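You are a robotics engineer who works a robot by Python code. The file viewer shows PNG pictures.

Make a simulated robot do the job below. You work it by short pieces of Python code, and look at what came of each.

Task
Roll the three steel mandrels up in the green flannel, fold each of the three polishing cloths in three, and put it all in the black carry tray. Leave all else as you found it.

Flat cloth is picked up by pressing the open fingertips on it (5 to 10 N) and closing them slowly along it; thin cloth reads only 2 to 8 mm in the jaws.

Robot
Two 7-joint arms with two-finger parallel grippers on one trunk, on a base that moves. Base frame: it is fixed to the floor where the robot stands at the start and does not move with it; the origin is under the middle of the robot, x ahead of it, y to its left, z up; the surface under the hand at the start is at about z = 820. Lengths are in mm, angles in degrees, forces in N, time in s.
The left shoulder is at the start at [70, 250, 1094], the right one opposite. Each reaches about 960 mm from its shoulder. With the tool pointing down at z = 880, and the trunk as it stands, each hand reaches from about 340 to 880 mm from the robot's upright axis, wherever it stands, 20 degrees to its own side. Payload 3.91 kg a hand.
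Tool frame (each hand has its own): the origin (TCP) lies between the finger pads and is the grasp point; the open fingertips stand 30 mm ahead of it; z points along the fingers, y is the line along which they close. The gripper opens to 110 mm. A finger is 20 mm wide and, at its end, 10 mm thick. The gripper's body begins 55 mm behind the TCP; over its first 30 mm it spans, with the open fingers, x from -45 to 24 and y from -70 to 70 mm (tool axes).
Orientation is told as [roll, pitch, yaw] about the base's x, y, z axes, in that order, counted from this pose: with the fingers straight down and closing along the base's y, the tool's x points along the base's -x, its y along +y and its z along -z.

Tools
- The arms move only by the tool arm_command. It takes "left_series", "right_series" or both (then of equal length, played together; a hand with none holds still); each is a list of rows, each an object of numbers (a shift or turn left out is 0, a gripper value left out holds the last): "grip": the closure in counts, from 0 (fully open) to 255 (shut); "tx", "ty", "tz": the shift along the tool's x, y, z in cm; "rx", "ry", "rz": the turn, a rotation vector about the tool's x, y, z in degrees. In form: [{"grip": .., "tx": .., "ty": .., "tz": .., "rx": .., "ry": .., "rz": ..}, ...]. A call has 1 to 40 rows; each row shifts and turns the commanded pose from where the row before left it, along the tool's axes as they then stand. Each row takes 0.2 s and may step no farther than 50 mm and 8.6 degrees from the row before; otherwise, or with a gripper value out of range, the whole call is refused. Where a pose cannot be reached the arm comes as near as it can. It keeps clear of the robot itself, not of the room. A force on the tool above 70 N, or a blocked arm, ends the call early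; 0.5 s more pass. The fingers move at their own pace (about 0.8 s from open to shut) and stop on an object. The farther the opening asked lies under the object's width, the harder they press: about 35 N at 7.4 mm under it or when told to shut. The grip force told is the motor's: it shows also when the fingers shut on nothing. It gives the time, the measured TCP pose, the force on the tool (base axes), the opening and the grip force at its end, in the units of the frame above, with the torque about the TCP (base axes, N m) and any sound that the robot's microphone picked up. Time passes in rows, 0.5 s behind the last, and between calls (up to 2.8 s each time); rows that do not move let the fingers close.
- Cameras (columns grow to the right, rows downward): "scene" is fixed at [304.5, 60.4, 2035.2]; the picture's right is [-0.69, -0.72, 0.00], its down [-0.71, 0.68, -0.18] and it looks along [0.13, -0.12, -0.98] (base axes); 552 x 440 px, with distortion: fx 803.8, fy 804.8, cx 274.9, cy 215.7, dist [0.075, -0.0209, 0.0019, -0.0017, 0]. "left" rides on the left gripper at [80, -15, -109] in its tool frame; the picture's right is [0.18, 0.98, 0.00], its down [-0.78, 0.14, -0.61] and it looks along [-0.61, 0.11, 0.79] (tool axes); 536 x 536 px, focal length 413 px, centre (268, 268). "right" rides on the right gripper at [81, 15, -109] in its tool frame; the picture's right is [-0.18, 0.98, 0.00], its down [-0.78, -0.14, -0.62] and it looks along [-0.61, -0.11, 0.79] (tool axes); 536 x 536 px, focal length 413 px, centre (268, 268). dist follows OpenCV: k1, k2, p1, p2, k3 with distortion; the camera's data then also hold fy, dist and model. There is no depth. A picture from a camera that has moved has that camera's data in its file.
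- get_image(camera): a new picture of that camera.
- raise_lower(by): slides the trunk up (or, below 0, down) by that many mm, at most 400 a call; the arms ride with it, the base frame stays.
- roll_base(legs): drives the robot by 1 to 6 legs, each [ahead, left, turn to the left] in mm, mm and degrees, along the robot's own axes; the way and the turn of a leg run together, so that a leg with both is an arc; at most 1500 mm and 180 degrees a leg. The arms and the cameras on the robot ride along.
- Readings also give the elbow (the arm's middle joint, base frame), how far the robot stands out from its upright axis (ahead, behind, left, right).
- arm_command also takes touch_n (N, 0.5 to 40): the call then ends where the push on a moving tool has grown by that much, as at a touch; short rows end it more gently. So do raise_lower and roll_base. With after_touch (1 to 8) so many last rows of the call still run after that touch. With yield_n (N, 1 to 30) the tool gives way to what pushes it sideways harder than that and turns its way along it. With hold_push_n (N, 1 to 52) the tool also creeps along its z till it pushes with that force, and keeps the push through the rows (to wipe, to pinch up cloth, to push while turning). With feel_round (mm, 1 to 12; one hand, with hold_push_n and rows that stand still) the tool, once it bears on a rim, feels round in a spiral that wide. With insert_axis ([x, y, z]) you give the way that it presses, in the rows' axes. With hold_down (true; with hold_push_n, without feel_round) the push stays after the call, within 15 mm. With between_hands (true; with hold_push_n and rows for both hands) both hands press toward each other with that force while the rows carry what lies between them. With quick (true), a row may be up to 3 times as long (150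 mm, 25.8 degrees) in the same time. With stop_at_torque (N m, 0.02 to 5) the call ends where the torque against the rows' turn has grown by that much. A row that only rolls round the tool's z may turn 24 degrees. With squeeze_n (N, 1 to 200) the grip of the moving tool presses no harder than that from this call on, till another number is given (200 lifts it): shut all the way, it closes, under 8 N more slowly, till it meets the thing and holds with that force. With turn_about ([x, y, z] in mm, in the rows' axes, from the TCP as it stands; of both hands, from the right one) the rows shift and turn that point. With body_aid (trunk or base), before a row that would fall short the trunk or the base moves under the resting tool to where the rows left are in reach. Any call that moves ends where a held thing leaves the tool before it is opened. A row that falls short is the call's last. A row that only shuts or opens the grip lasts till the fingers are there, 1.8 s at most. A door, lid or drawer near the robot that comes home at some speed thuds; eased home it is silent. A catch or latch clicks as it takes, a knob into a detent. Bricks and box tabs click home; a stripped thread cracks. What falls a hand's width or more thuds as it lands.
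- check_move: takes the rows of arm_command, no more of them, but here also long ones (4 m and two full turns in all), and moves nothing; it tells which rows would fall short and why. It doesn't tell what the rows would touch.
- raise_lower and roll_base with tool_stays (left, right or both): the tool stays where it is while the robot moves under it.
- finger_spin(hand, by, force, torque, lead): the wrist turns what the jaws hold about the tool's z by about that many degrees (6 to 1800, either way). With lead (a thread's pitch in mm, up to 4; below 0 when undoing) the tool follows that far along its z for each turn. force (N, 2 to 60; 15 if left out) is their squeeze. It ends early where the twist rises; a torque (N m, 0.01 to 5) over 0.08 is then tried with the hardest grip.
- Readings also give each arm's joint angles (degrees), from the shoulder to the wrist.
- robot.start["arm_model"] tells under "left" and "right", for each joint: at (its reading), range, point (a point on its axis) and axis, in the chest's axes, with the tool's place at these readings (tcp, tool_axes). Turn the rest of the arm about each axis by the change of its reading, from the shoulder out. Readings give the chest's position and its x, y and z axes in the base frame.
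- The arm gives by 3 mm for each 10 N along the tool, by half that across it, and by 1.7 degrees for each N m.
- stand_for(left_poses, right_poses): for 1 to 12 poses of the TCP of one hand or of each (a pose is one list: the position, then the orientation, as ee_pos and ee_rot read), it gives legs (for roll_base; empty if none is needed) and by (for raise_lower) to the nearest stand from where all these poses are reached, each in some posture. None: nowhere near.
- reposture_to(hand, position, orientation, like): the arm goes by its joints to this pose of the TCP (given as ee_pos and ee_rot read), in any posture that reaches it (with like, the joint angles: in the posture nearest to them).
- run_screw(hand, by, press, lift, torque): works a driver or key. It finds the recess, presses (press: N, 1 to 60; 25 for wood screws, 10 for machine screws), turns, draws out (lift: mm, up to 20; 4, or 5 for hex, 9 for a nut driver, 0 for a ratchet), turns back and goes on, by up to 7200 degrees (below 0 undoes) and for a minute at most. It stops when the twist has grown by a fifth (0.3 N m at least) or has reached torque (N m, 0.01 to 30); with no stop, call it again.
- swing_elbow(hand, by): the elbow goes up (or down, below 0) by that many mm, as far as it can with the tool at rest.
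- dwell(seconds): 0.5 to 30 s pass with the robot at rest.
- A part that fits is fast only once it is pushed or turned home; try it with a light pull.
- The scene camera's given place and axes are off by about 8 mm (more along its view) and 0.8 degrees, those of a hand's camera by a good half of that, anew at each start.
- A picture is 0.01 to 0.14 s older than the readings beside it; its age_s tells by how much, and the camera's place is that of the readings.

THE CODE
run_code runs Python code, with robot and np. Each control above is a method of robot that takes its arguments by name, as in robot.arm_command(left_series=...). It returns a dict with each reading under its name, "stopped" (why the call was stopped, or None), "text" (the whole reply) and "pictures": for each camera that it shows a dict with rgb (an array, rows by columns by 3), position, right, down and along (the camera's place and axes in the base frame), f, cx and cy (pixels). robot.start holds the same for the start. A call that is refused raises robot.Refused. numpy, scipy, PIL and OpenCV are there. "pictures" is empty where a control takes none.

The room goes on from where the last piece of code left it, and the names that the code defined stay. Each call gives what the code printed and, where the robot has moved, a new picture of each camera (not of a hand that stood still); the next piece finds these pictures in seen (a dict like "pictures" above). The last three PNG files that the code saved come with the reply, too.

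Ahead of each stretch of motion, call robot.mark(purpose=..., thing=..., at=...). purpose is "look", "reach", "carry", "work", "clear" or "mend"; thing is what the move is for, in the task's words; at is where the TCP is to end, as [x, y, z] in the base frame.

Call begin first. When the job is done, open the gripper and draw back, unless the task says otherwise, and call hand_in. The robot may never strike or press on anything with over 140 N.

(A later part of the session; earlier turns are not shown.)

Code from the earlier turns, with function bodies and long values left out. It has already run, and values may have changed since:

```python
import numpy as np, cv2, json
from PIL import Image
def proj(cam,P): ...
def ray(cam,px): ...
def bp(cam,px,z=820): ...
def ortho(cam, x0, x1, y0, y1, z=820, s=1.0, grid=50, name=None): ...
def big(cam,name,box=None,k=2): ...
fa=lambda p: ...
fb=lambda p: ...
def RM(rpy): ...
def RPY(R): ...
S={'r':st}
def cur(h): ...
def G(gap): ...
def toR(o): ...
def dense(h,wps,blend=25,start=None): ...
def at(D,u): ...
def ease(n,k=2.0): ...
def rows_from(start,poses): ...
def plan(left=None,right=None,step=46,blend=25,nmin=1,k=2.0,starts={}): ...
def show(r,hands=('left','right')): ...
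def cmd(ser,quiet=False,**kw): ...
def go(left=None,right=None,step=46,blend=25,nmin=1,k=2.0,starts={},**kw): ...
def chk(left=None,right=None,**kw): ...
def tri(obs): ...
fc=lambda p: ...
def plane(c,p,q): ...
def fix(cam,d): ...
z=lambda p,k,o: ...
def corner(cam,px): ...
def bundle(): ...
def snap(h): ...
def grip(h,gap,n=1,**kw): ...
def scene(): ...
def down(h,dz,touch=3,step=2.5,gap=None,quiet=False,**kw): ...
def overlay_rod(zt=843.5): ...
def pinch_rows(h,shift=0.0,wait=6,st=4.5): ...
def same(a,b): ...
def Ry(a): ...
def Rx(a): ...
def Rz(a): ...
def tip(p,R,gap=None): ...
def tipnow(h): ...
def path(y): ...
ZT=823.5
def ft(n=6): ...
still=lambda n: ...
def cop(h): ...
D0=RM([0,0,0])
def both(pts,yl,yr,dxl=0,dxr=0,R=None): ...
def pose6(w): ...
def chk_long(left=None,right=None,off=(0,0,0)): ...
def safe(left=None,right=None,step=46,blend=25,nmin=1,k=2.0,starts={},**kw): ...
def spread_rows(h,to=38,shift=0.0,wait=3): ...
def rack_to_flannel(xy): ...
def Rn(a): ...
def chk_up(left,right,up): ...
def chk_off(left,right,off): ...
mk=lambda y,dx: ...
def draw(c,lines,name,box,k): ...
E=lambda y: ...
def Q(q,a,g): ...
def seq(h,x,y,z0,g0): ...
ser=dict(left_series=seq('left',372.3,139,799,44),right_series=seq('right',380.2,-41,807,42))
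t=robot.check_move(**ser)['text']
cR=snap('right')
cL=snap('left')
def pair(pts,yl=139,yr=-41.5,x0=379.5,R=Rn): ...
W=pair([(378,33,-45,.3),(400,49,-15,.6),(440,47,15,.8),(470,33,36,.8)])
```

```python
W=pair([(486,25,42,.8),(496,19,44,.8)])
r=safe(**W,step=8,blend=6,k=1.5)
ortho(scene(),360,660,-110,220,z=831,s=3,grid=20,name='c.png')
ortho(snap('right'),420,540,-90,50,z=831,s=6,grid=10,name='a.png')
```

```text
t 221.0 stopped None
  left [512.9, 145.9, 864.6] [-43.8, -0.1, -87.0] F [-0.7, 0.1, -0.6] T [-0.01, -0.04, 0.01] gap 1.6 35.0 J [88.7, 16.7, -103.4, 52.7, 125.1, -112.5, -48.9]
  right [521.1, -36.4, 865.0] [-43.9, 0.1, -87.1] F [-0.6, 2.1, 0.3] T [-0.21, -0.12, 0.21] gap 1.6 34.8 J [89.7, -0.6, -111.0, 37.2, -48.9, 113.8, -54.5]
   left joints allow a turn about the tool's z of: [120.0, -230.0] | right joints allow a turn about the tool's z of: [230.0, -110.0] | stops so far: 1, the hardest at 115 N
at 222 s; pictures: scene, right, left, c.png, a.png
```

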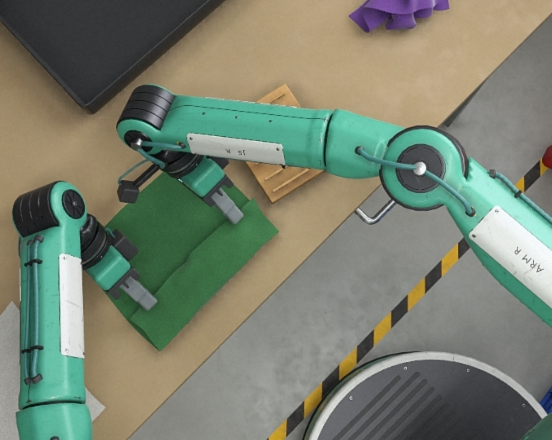

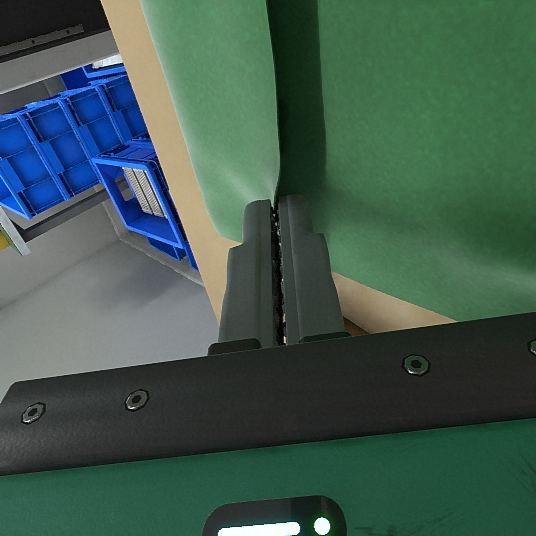

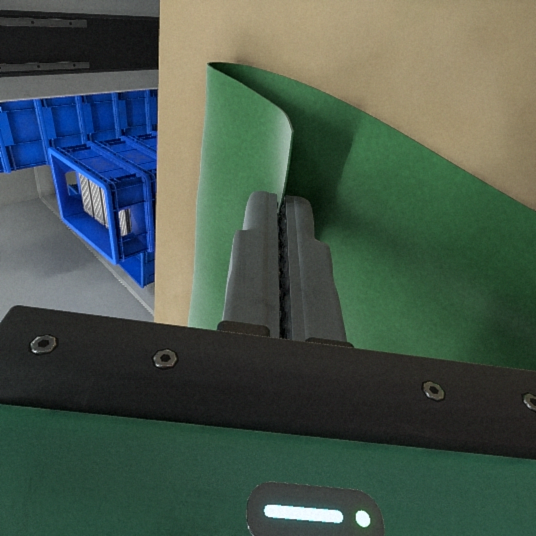

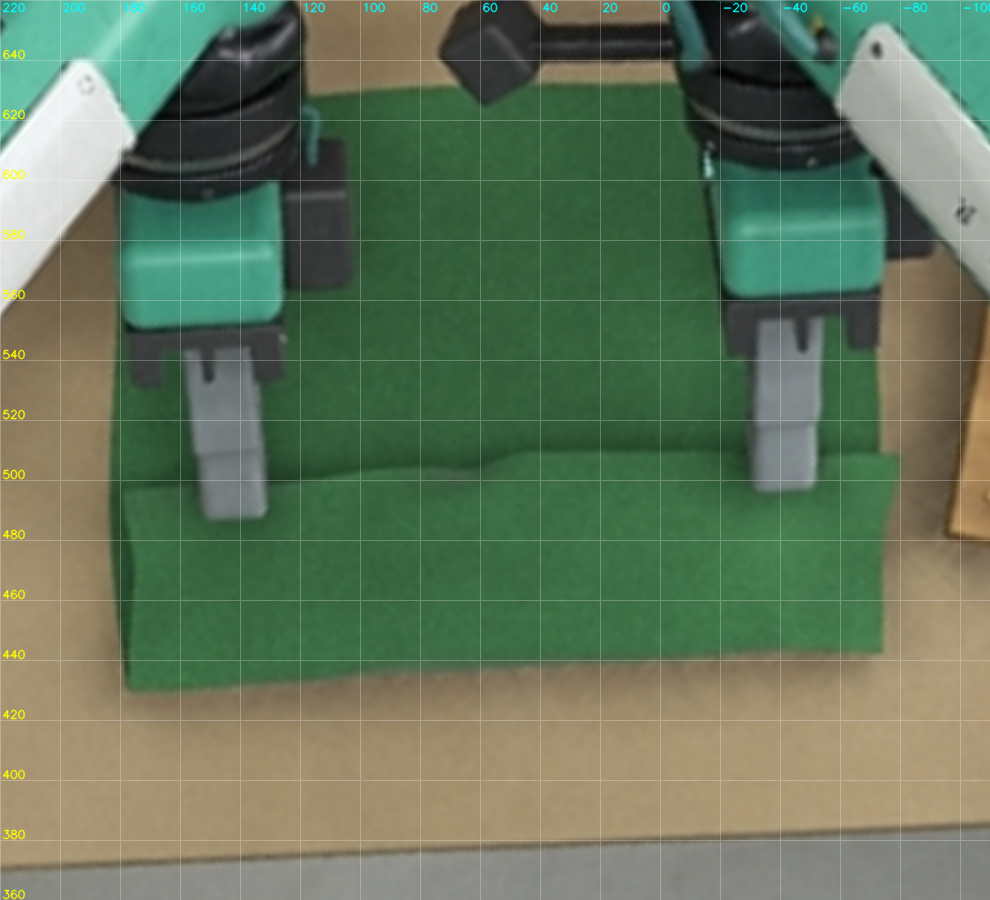

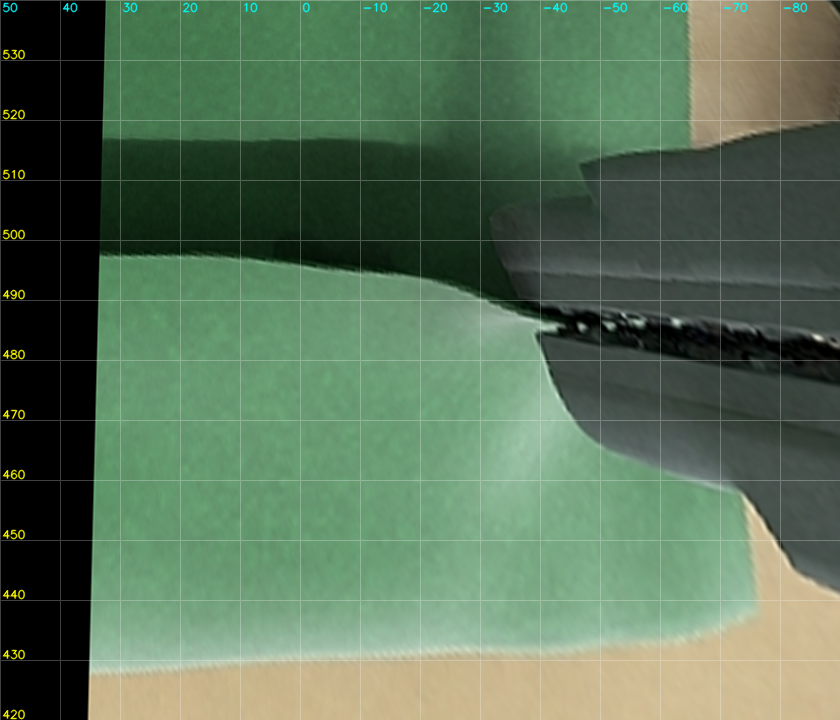

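```python
D3=RM([0,0,3])
def Rp(a): return Rz(3)@Ry(a)@D0
for a0 in (10,20,28):
  for a1 in (60,72):
    mk=lambda y,dx:[tip([540+dx,y,900],Rn(20)),tip([600+dx,y,880],Rz(-45)@Rp(0)),tip([620+dx,y,826],Rp(a0)),tip([520+dx,y-5,950],Rp(-20)),tip([400+dx,y-10,850],Rp(-a1))]
    print(a0,a1,chk_off(mk(150,-5),mk(-20,5),np.zeros(3)))
```

```text
10 60 every row is in reach
10 72 every row is in reach
20 60 right hand would fall short: row 3 (row 3: the arm is stretched; short by 14.0 mm and 10.0 degrees
20 72 right hand would fall short: row 3 (row 3: the arm is stretched; short by 14.0 mm and 10.0 degrees
28 60 left hand would fall short: row 3 (row 3: the arm is stretched; short by 8.0 mm and 5.0 degrees || right hand would fall short: row 3, 4 (row 3: the arm is stretched; short by 27.0 mm and 21.0 degrees
28 72 left hand would fall short: row 3 (row 3: the arm is stretched; short by 8.0 mm and 5.0 degrees || right hand would fall short: row 3, 4 (row 3: the arm is stretched; short by 27.0 mm and 21.0 degrees
at 222 s; pictures: scene
```

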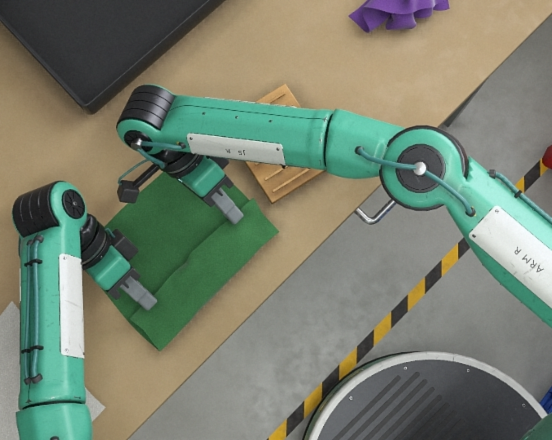

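```python
for a0,a1,x,zz in ((13,80,395,835),(13,88,395,835),(13,95,395,835),(13,88,400,870)):
    mk=lambda y,dx:[tip([540+dx,y,900],Rn(20)),tip([600+dx,y,880],Rz(-45)@Rp(0)),tip([618+dx,y,826],Rp(a0)),tip([520+dx,y-5,950],Rp(-20)),tip([x+dx,y-10,zz],Rp(-a1))]
    print(a0,a1,chk_off(mk(150,-5),mk(-20,5),np.zeros(3)))
```

```text
13 80 every row is in reach
13 88 right hand would fall short: row 5 (row 5: joint 3, 5 at its end (1 is at the shoulder); short by 13.0 mm and 4.0 degrees
13 95 right hand would fall short: row 5 (row 5: joint 3, 5 at its end (1 is at the shoulder); short by 30.0 mm and 11.0 degrees
13 88 every row is in reach
at 222 s; pictures: scene
```

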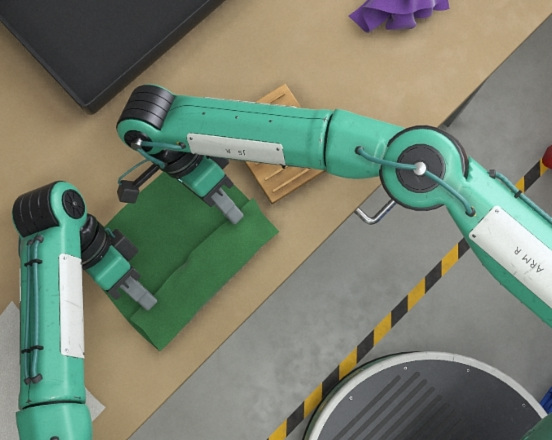

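```python
robot.mark(purpose='clear',thing='green flannel',at=[540,-40,890])
r=grip(['left','right'],14,quiet=True)
pl,Rl=cur('left');pr,Rr_=cur('right')
L=[(pl+[8,2,26],Rn(38),14),tip([560,172,895],Rz(35)@Rn(12),30),tip([610,166,872],Rp(8),40),tip([613,159,846],Rp(12),40)]
Rr=[(pr+[8,-2,26],Rn(38),14),tip([568,-52,895],Rz(35)@Rn(12),30),tip([618,-44,872],Rp(8),40),tip([622,-37,846],Rp(12),40)]
robot.mark(purpose='reach',thing='far corners of the green flannel',at=list(Rr[-1][0]))
r=safe(left=L,right=Rr,step=44,blend=14)
ortho(scene(),360,680,-110,220,z=831,s=3,grid=20,name='c.png')
ortho(snap('right'),570,690,-100,30,z=823,s=5,grid=10,name='a.png')
ortho(snap('left'),570,690,95,225,z=823,s=5,grid=10,name='b.png')
```

```text
t 226.4 stopped None
  left [618.3, 158.4, 875.5] [0.0, 11.9, 3.0] F [-0.5, -0.2, -0.3] T [0.03, -0.06, 0.01] gap 39.7 0.0 J [97.1, 15.0, -112.5, 49.9, 115.4, -88.5, 34.1]
  right [627.5, -36.1, 876.4] [-0.2, 11.8, 3.4] F [0.3, 0.3, 0.2] T [-0.05, 0.03, 0.02] gap 39.7 0.1 J [92.4, -1.5, -105.1, 32.9, -70.4, 93.9, -150.1]
   left joints allow a turn about the tool's z of: [200.0, -150.0] | right joints allow a turn about the tool's z of: [330.0, -20.0] | stops so far: 1, the hardest at 115 N
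at 226 s; pictures: scene, right, left, c.png, a.png, b.png
```

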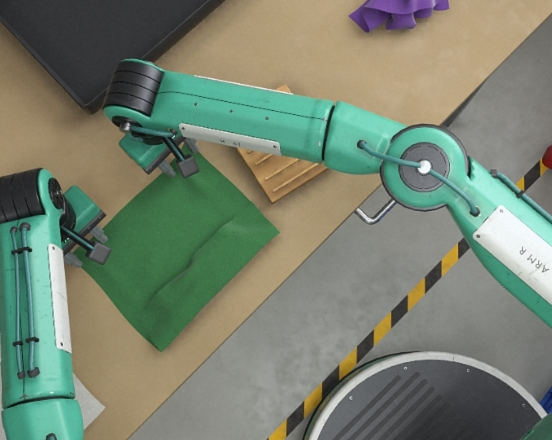

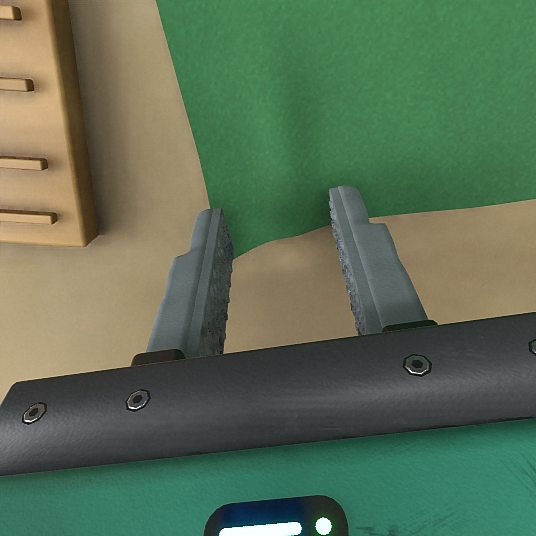

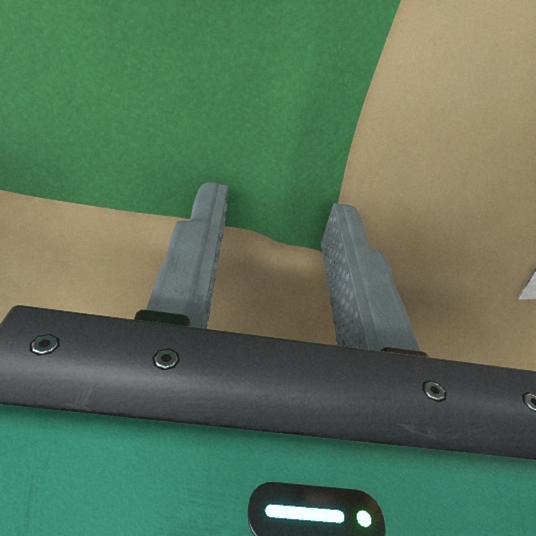

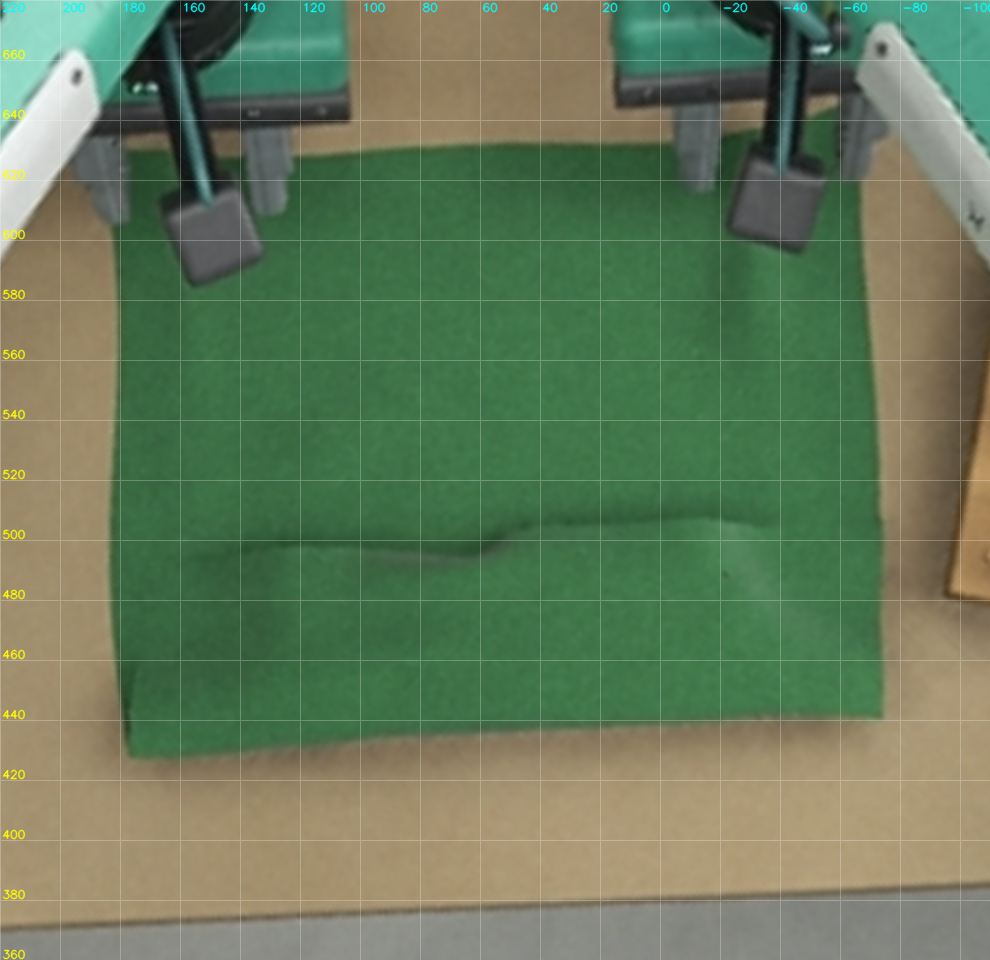

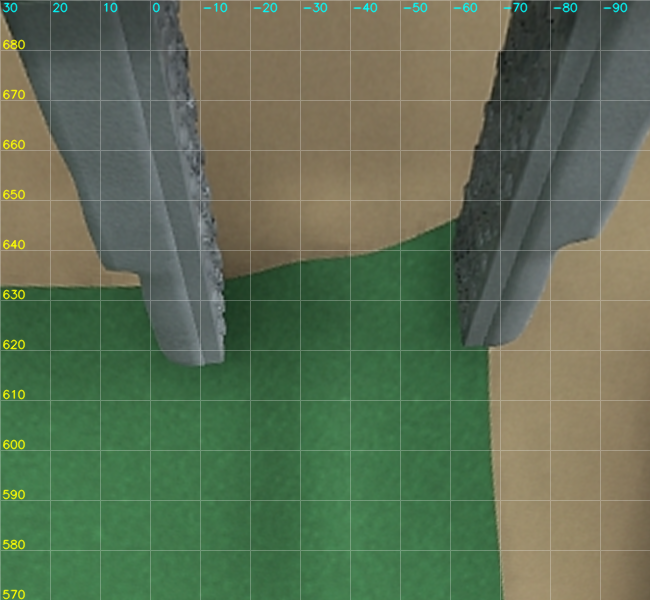

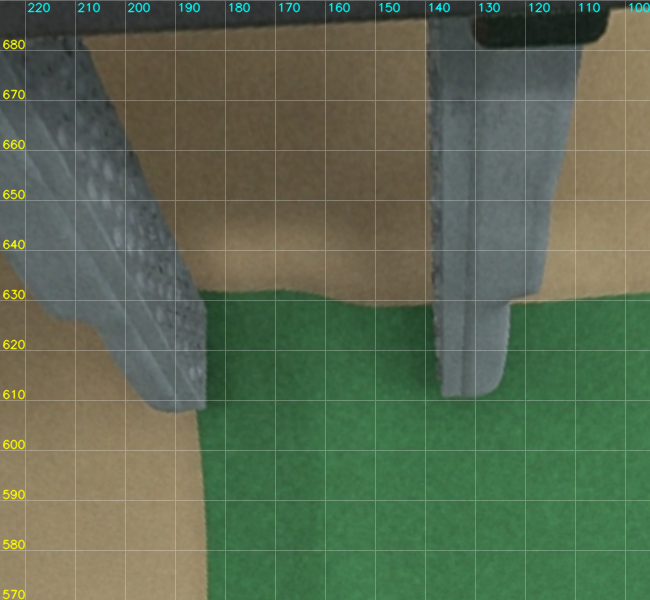

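```python
def press_level(hs,pre=0.0,n=5,F=8,lim=15):
    ser={h+'_series':([dict(tz=pre/20)]*2 if pre else [])+still(n) for h in hs}
    r=cmd(ser,hold_push_n=F,quiet=True)
    for it in range(2):
        cs={h:cop(h) for h in hs}; print('cop',cs,[S['r'][h+'_ft_force'][2] for h in hs],[S['r'][h+'_ee_pos'][2] for h in hs])
        g={h:S['r'][h+'_finger_gap']/2+2 for h in hs}
        low=[h for h in hs if S['r'][h+'_ft_force'][2]<F*.6]
        bad=[h for h in hs if h not in low and abs(cs[h])>g[h]*lim/22]
        if not bad and not low: break
        ser={h+'_series':[dict(rx=float(-np.sign(cs[h])*(0.3 if it==0 else 0.25)) if h in bad else 0.0)]+still(2 if not low else 4) for h in hs}
        r=cmd(ser,hold_push_n=F,quiet=True)
    print('cop',{h:cop(h) for h in hs})
    return r
robot.mark(purpose='work',thing='far corners of the green flannel',at=[624,-22,855])
r=press_level(['left','right'],pre=11)
r=cmd(same(pinch_rows('left',-0.8,wait=0,st=3.5),pinch_rows('right',0.8,wait=0,st=3.5)),hold_push_n=8)
```

```text
cop {'left': np.float64(-3.1213739414661896), 'right': np.float64(-4.920639925091571)} [7.5, 9.0] [853.6, 857.2]
cop {'left': np.float64(-3.1213739414661896), 'right': np.float64(-4.920639925091571)}
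t 230.5 stopped None
  left [614.1, 145.6, 853.4] [0.2, 11.7, 2.9] F [-1.5, 3.2, 9.0] T [0.13, -0.06, 0.01] gap 1.9 35.2 J [94.9, 14.0, -111.7, 49.9, 113.7, -87.1, 35.2]
  right [622.3, -24.1, 857.2] [-0.4, 11.6, 2.9] F [0.3, -1.9, 7.5] T [-0.09, -0.01, 0.0] gap 2.0 34.8 J [90.8, -2.7, -105.2, 32.5, -71.1, 92.5, -149.0]
   left joints allow a turn about the tool's z of: [200.0, -140.0] | right joints allow a turn about the tool's z of: [330.0, -20.0] | stops so far: 1, the hardest at 115 N
at 231 s; pictures: scene, right, left
```

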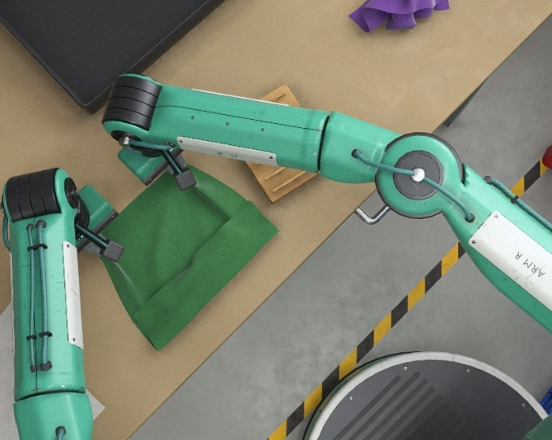

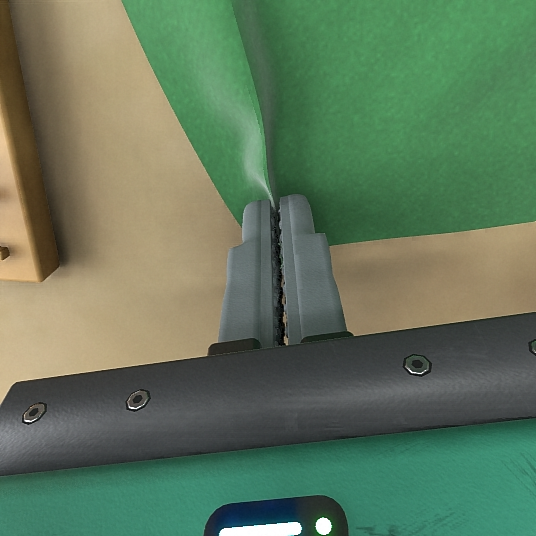

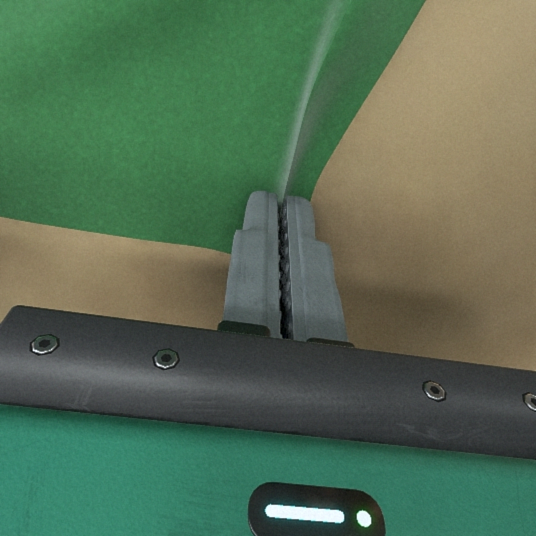

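```python
def pair2(pts):
    L=[tip([x-4.3,145.3+(x-612)*.05,ZT+h],Rp(a)) for x,h,a in pts]; Rr=[tip([x+4.3,-24.4+(x-612)*.05,ZT+h],Rp(a)) for x,h,a in pts]
    return dict(left=L,right=Rr)
W=pair2([(598,45,5),(560,88,-12),(515,101,-32),(470,89,-52),(432,60,-68),(414,38,-76)])
robot.mark(purpose='work',thing='green flannel round the mandrels',at=list(W['right'][-1][0]))
r=safe(**W,step=30,blend=14,k=3)
ortho(scene(),340,620,-110,220,z=835,s=3,grid=20,name='c.png')
```

```text
t 235.8 stopped None
  left [380.6, 132.4, 866.1] [0.4, -75.4, 2.6] F [-0.5, -0.6, -0.1] T [0.01, -0.06, 0.02] gap 1.9 35.1 J [92.9, 28.4, -129.5, 135.3, -1.9, -104.9, 124.4]
  right [389.4, -35.1, 865.3] [1.1, -75.5, 2.2] F [-2.4, -1.8, -1.6] T [0.08, -0.28, 0.18] gap 2.0 35.1 J [107.4, 2.1, -139.4, 128.1, -163.9, 99.5, -34.0]
   left joints allow a turn about the tool's z of: [320.0, -150.0] | right joints allow a turn about the tool's z of: [200.0, -150.0] | stops so far: 1, the hardest at 115 N
at 236 s; pictures: scene, right, left, c.png
```

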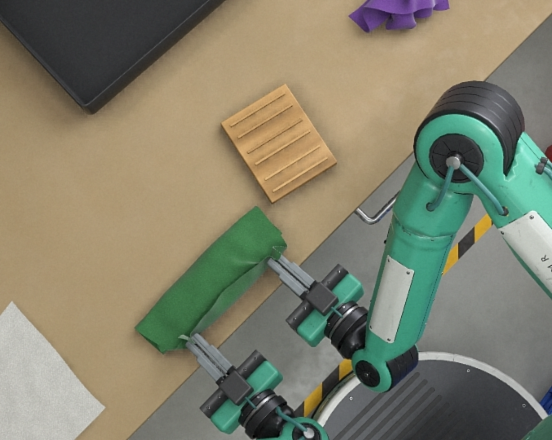

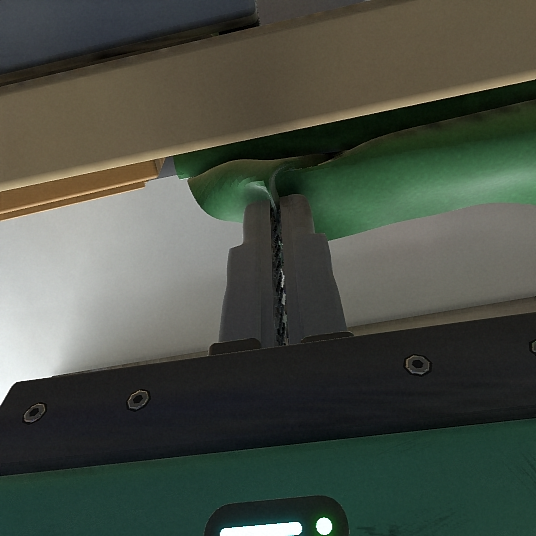

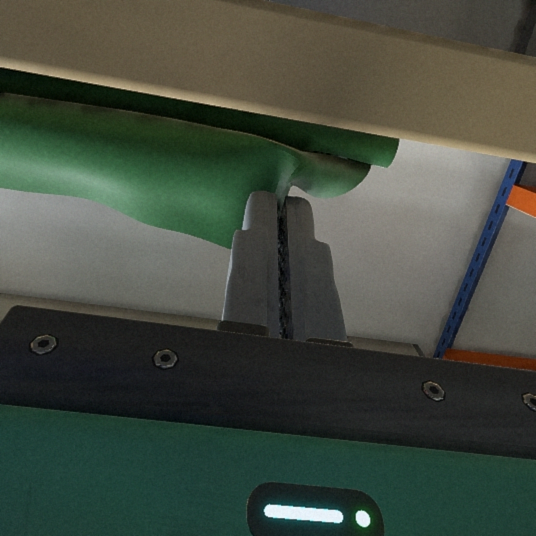

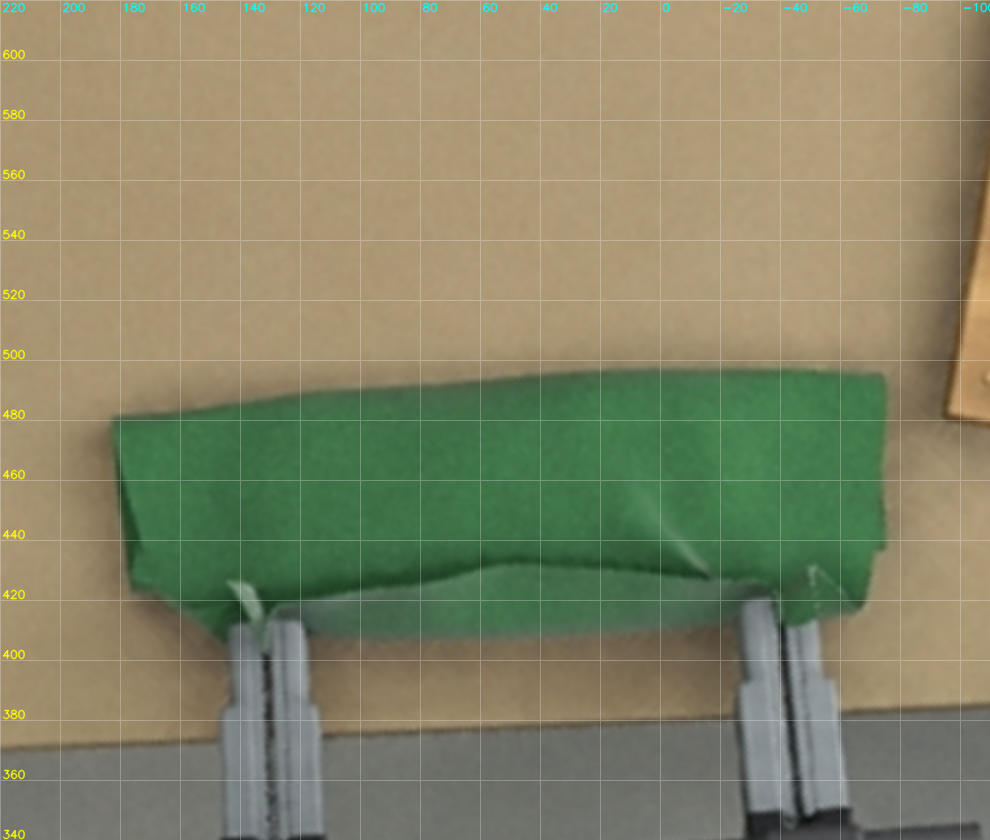

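```python
L=[tip([407,137.5,ZT+34],Rp(-84))]; Rr=[tip([415.5,-37.5,ZT+34],Rp(-84))]
r=safe(left=L,right=Rr,step=20,k=1,nmin=4)
ortho(scene(),340,560,-110,220,z=835,s=3,grid=20,name='c.png')
```

```text
t 238.0 stopped None
  left [376.7, 135.2, 860.4] [-2.0, -84.1, 4.6] F [-0.8, -4.0, -0.4] T [-0.03, -0.09, -0.08] gap 1.9 34.9 J [85.8, 29.9, -129.0, 133.4, -16.6, -109.9, 120.1]
  right [385.4, -37.1, 861.2] [1.2, -84.1, 1.7] F [-2.3, 1.7, -1.9] T [0.07, -0.27, 0.24] gap 2.0 35.2 J [107.8, -6.4, -146.5, 126.4, -164.0, 107.4, -24.3]
   left joints allow a turn about the tool's z of: [310.0, -150.0] | right joints allow a turn about the tool's z of: [190.0, -140.0] | stops so far: 1, the hardest at 115 N
at 238 s; pictures: scene, right, left, c.png
```

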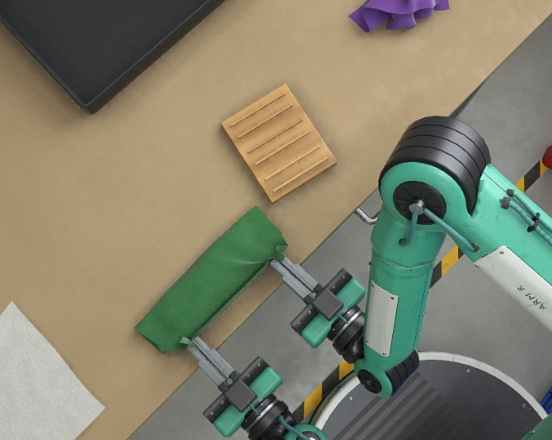

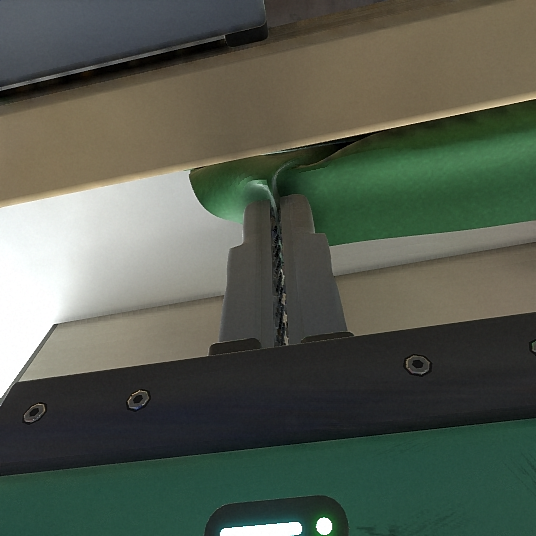

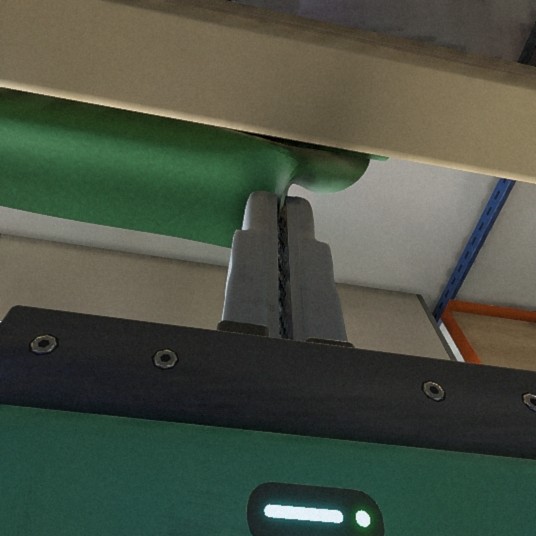

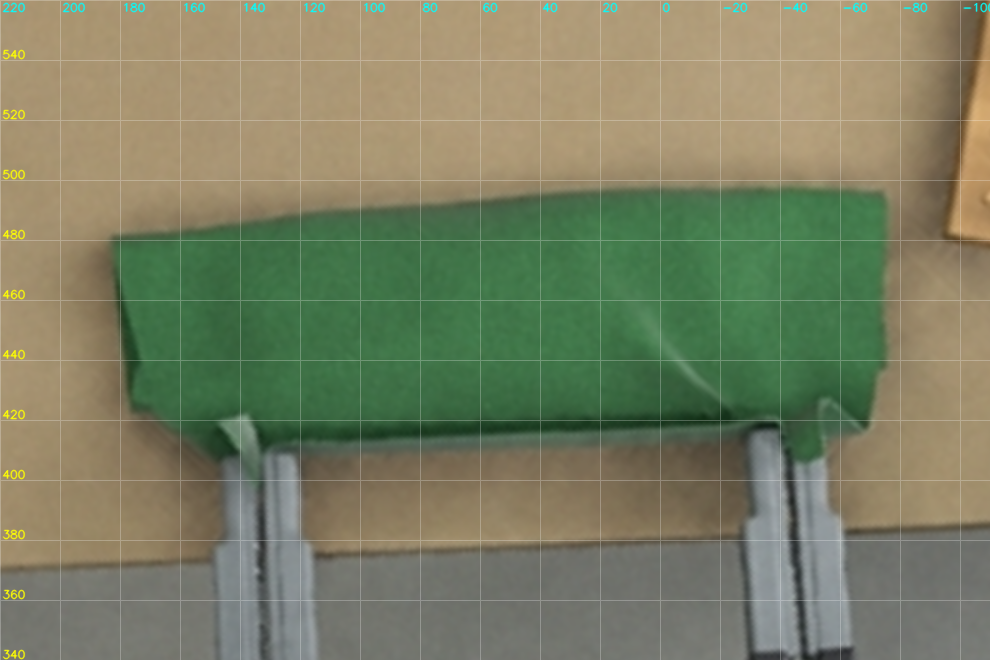

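```python
robot.mark(purpose='clear',thing='green flannel',at=[360,-37,880])
r=grip(['left','right'],26,quiet=True)
L=[tip([392,137,ZT+36],Rp(-80)),tip([385,150,ZT+70],Rp(-55))]; Rr=[tip([400,-37,ZT+36],Rp(-80)),tip([393,-48,ZT+70],Rp(-55))]
r=safe(left=L,right=Rr,step=34,blend=10)
ortho(scene(),340,560,-110,220,z=830,s=3,grid=20,name='c.png')
```

```text
t 245.8 stopped None
  left [359.9, 149.0, 910.6] [-0.2, -55.2, 3.0] F [-0.7, -0.7, -0.1] T [0.03, -0.08, 0.04] gap 25.9 0.1 J [90.9, 41.5, -106.2, 142.3, 24.6, -96.0, 106.7]
  right [367.2, -50.7, 909.5] [0.0, -55.2, 3.3] F [-1.2, -1.5, -1.8] T [0.14, -0.26, 0.13] gap 26.0 0.1 J [123.5, 8.2, -133.8, 134.9, -141.7, 75.4, -39.9]
   left joints allow a turn about the tool's z of: [320.0, -160.0] | right joints allow a turn about the tool's z of: [260.0, -150.0] | stops so far: 1, the hardest at 115 N
at 246 s; pictures: scene, right, left, c.png
```

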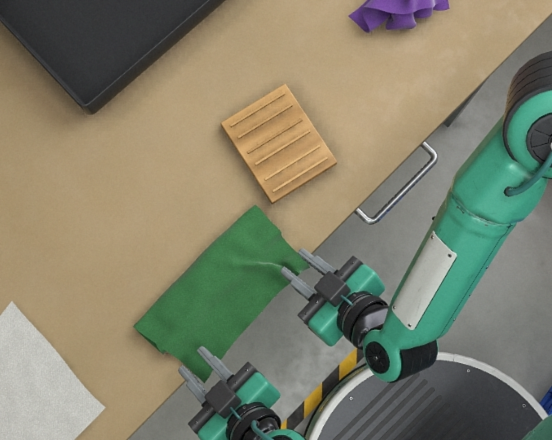

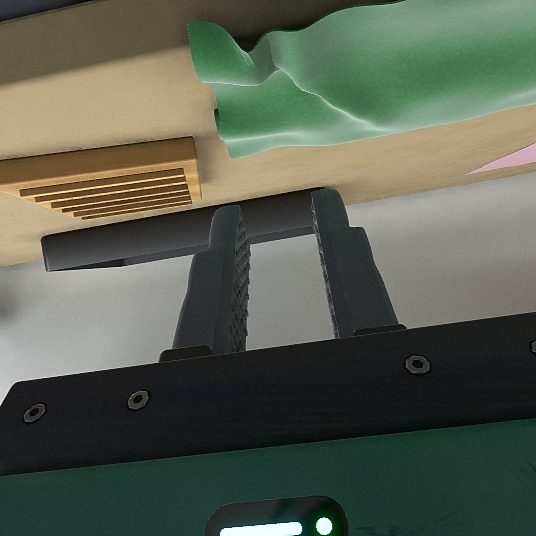

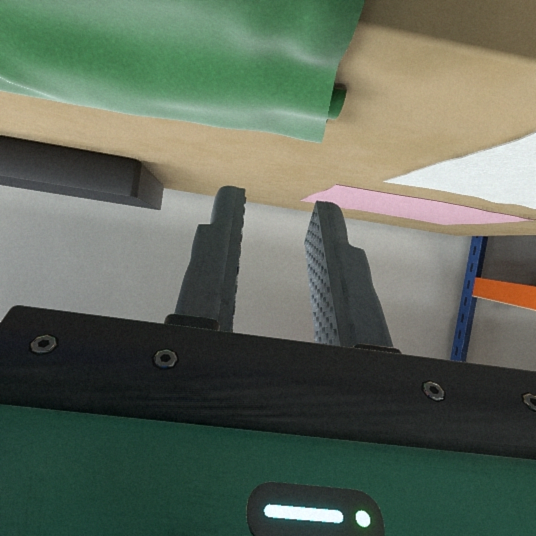

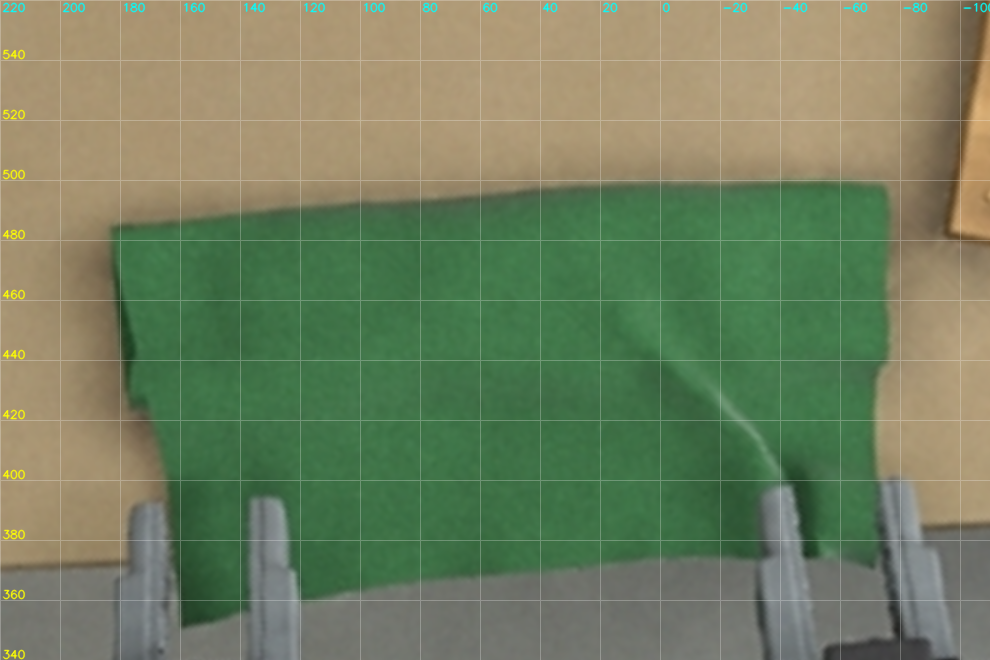

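```python
robot.mark(purpose='reach',thing='ends of the flannel roll',at=[467,-63,925])
r=safe(left=[tip([324,170,ZT+70],Rn(0),82)],right=[tip([338,-63,ZT+70],Rn(0),82)],step=46)
r=robot.roll_base(legs=[[130,0,0]]); S['r']=r; show(r); print(r['robot x, y, heading'])
ortho(snap('right'),380,540,-110,30,z=828,s=5,grid=10,name='a.png')
ortho(snap('left'),380,540,90,230,z=828,s=5,grid=10,name='b.png')
```

```text
t 249.8 stopped None
  left [324.7, 169.4, 923.7] [0.0, 0.0, -86.7] F [-0.5, -0.5, -0.3] T [0.07, -0.07, -0.02] gap 80.9 0.1 J [110.6, 44.9, -109.4, 125.9, 99.1, -78.0, -9.1]
  right [338.7, -63.0, 923.5] [0.1, -0.1, -86.8] F [0.3, -0.1, -0.1] T [0.01, 0.04, 0.0] gap 80.8 0.0 J [113.5, 26.4, -112.0, 117.6, -76.0, 71.1, -8.4]
   left joints allow a turn about the tool's z of: [160.0, -180.0] | right joints allow a turn about the tool's z of: [200.0, -160.0] | stops so far: 1, the hardest at 115 N
t 251.3 stopped None
  left [453.2, 169.0, 925.4] [0.2, 0.0, -86.8] F [-0.5, -0.2, -0.3] T [0.03, -0.06, 0.01] gap 80.9 0.0 J [110.7, 44.9, -109.3, 126.1, 99.1, -78.0, -8.9]
  right [466.9, -63.3, 925.0] [0.3, -0.1, -86.9] F [-0.1, 0.4, -0.2] T [-0.05, 0.0, 0.01] gap 80.8 0.1 J [113.6, 26.4, -112.0, 117.7, -76.1, 71.1, -8.2]
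   stops so far: 1, the hardest at 115 N
[6.6, 2.4, -0.1]
at 251 s; pictures: scene, right, left, a.png, b.png
```

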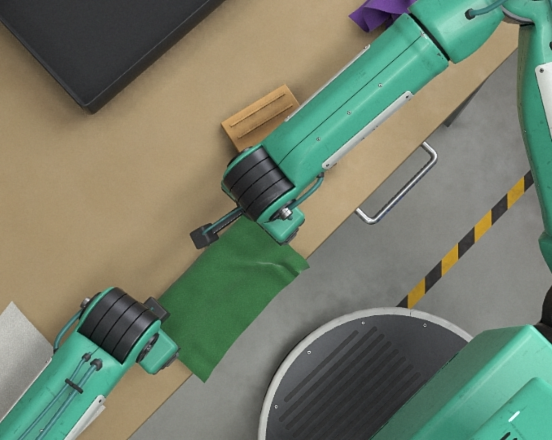

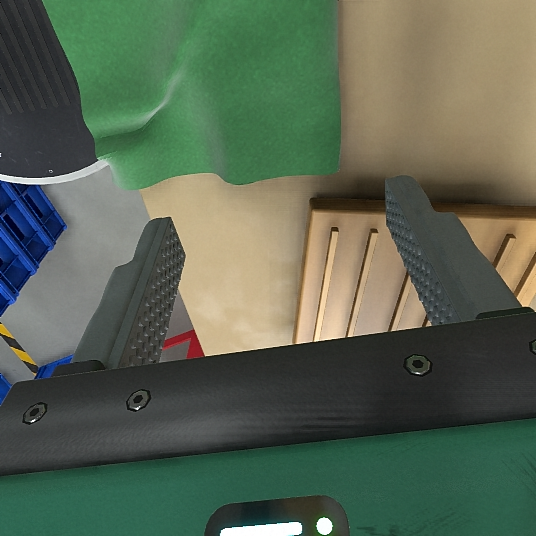

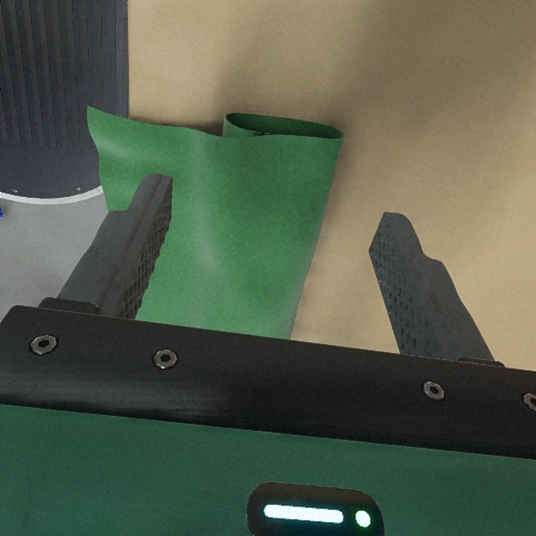

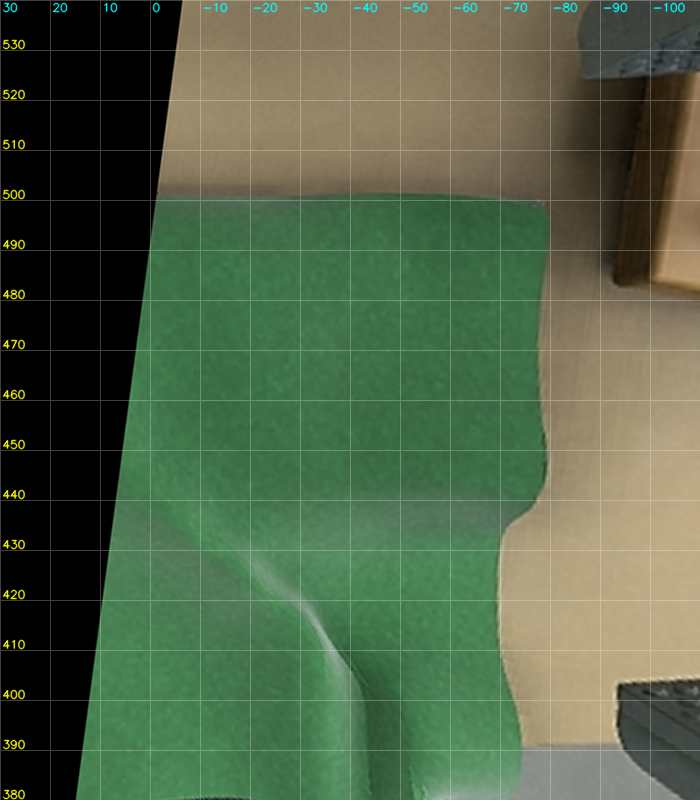

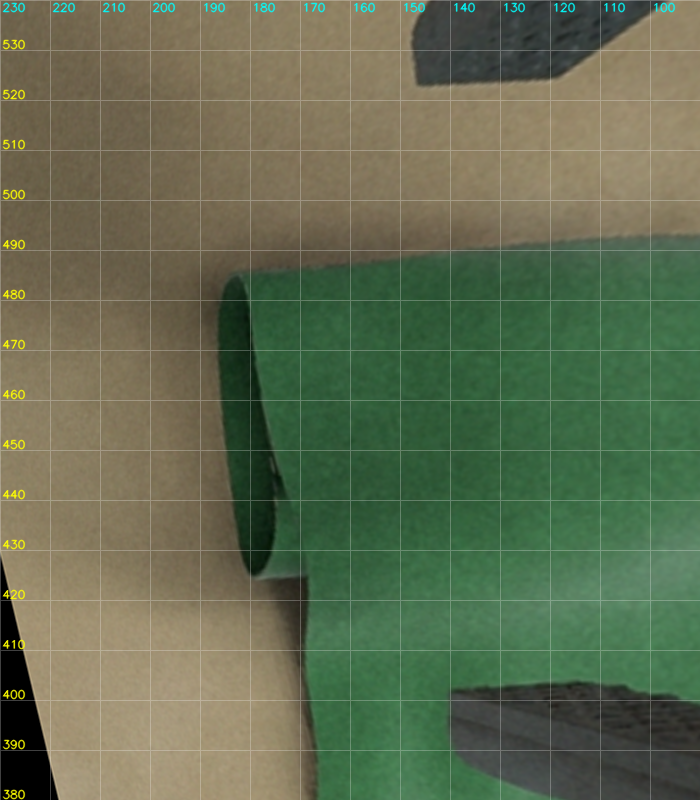

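```python
robot.mark(purpose='reach',thing='ends of the flannel roll',at=[469,-63,855])
r=safe(left=[tip([455.5,167,ZT+9],Rn(0),78)],right=[tip([469,-63,ZT+10],Rn(0),78)],step=20,k=1.5)
r=cmd(dict(left_series=still(7),right_series=still(7)),hold_push_n=3)
```

```text
t 252.9 stopped None
  left [457.6, 166.8, 861.4] [-0.1, 0.1, -86.7] F [-0.5, -0.6, -0.3] T [0.07, -0.05, -0.01] gap 77.9 0.1 J [104.8, 43.4, -113.5, 125.3, 91.2, -73.2, -7.1]
  right [471.2, -62.7, 862.3] [-0.3, 0.2, -86.9] F [0.3, 0.1, -0.3] T [-0.02, 0.05, 0.01] gap 77.8 0.1 J [107.7, 25.1, -115.5, 116.9, -82.9, 67.1, -6.4]
   left joints allow a turn about the tool's z of: [160.0, -180.0] | right joints allow a turn about the tool's z of: [190.0, -160.0] | stops so far: 1, the hardest at 115 N
t 254.6 stopped None
  left [457.1, 166.9, 853.7] [-0.1, 0.1, -86.7] F [-0.5, -0.4, -0.2] T [0.04, -0.07, 0.01] gap 77.9 0.0 J [104.0, 43.3, -113.9, 125.2, 90.1, -72.7, -6.8]
  right [471.4, -63.3, 855.1] [-0.3, 0.2, -86.9] F [0.3, 0.2, 0.0] T [-0.02, 0.04, 0.01] gap 77.8 0.1 J [107.1, 25.0, -116.0, 116.8, -83.8, 66.6, -6.2]
   left joints allow a turn about the tool's z of: [160.0, -180.0] | right joints allow a turn about the tool's z of: [180.0, -160.0] | stops so far: 1, the hardest at 115 N
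at 255 s; pictures: scene, right, left
```

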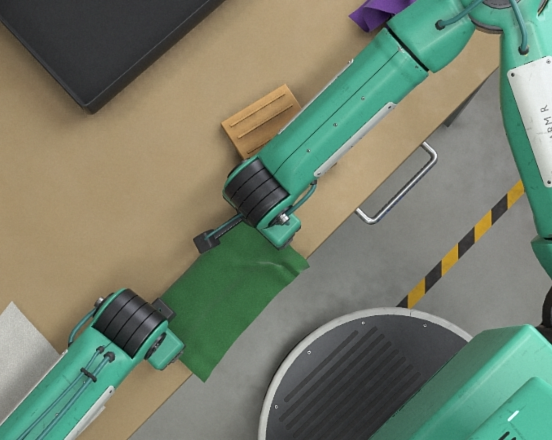

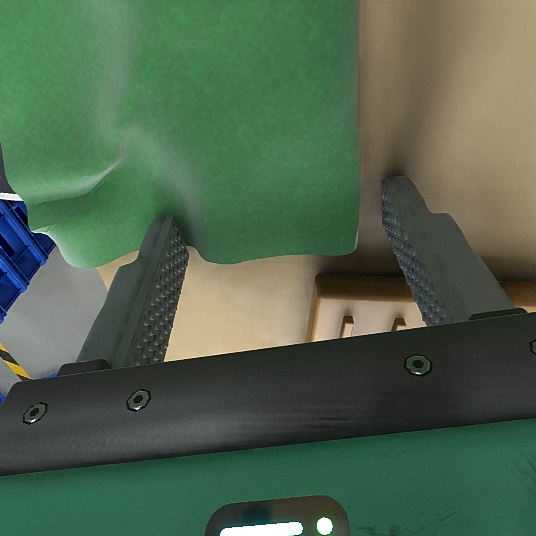

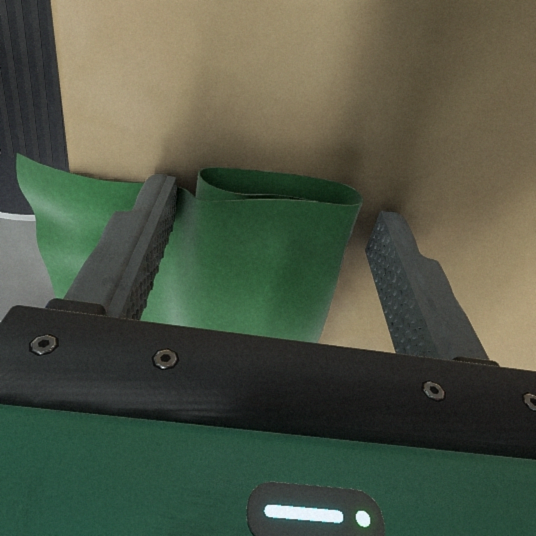

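```python
robot.mark(purpose='work',thing='ends of the flannel roll',at=[469,-63,856])
rows=[dict(grip=G(g),ty=-0.03) for g in (72,66,60,54,48,42,36)]+still(1)
r=cmd(dict(left_series=rows,right_series=rows),squeeze_n=22)
cR=snap('right'); cL=snap('left')
Image.fromarray(cv2.resize(np.hstack([cR['rgb'][:345,110:450],cL['rgb'][:345,110:450]]),None,fx=1.8,fy=1.8,interpolation=cv2.INTER_CUBIC)).save('a.png')
```

```text
t 262.4 stopped None
  left [456.1, 166.4, 853.5] [-0.2, 0.3, -86.7] F [-0.5, -0.4, -0.3] T [0.05, -0.06, 0.02] gap 35.9 0.2 J [104.0, 43.2, -113.9, 125.3, 90.2, -72.9, -6.6]
  right [469.4, -62.4, 854.5] [-0.2, 0.0, -87.0] F [1.0, -0.3, 0.4] T [0.02, 0.09, 0.0] gap 35.9 0.2 J [107.0, 24.8, -116.0, 117.1, -84.0, 66.7, -5.7]
   left joints allow a turn about the tool's z of: [160.0, -180.0] | right joints allow a turn about the tool's z of: [180.0, -160.0] | stops so far: 1, the hardest at 115 N
at 262 s; pictures: scene, right, left, a.png
```

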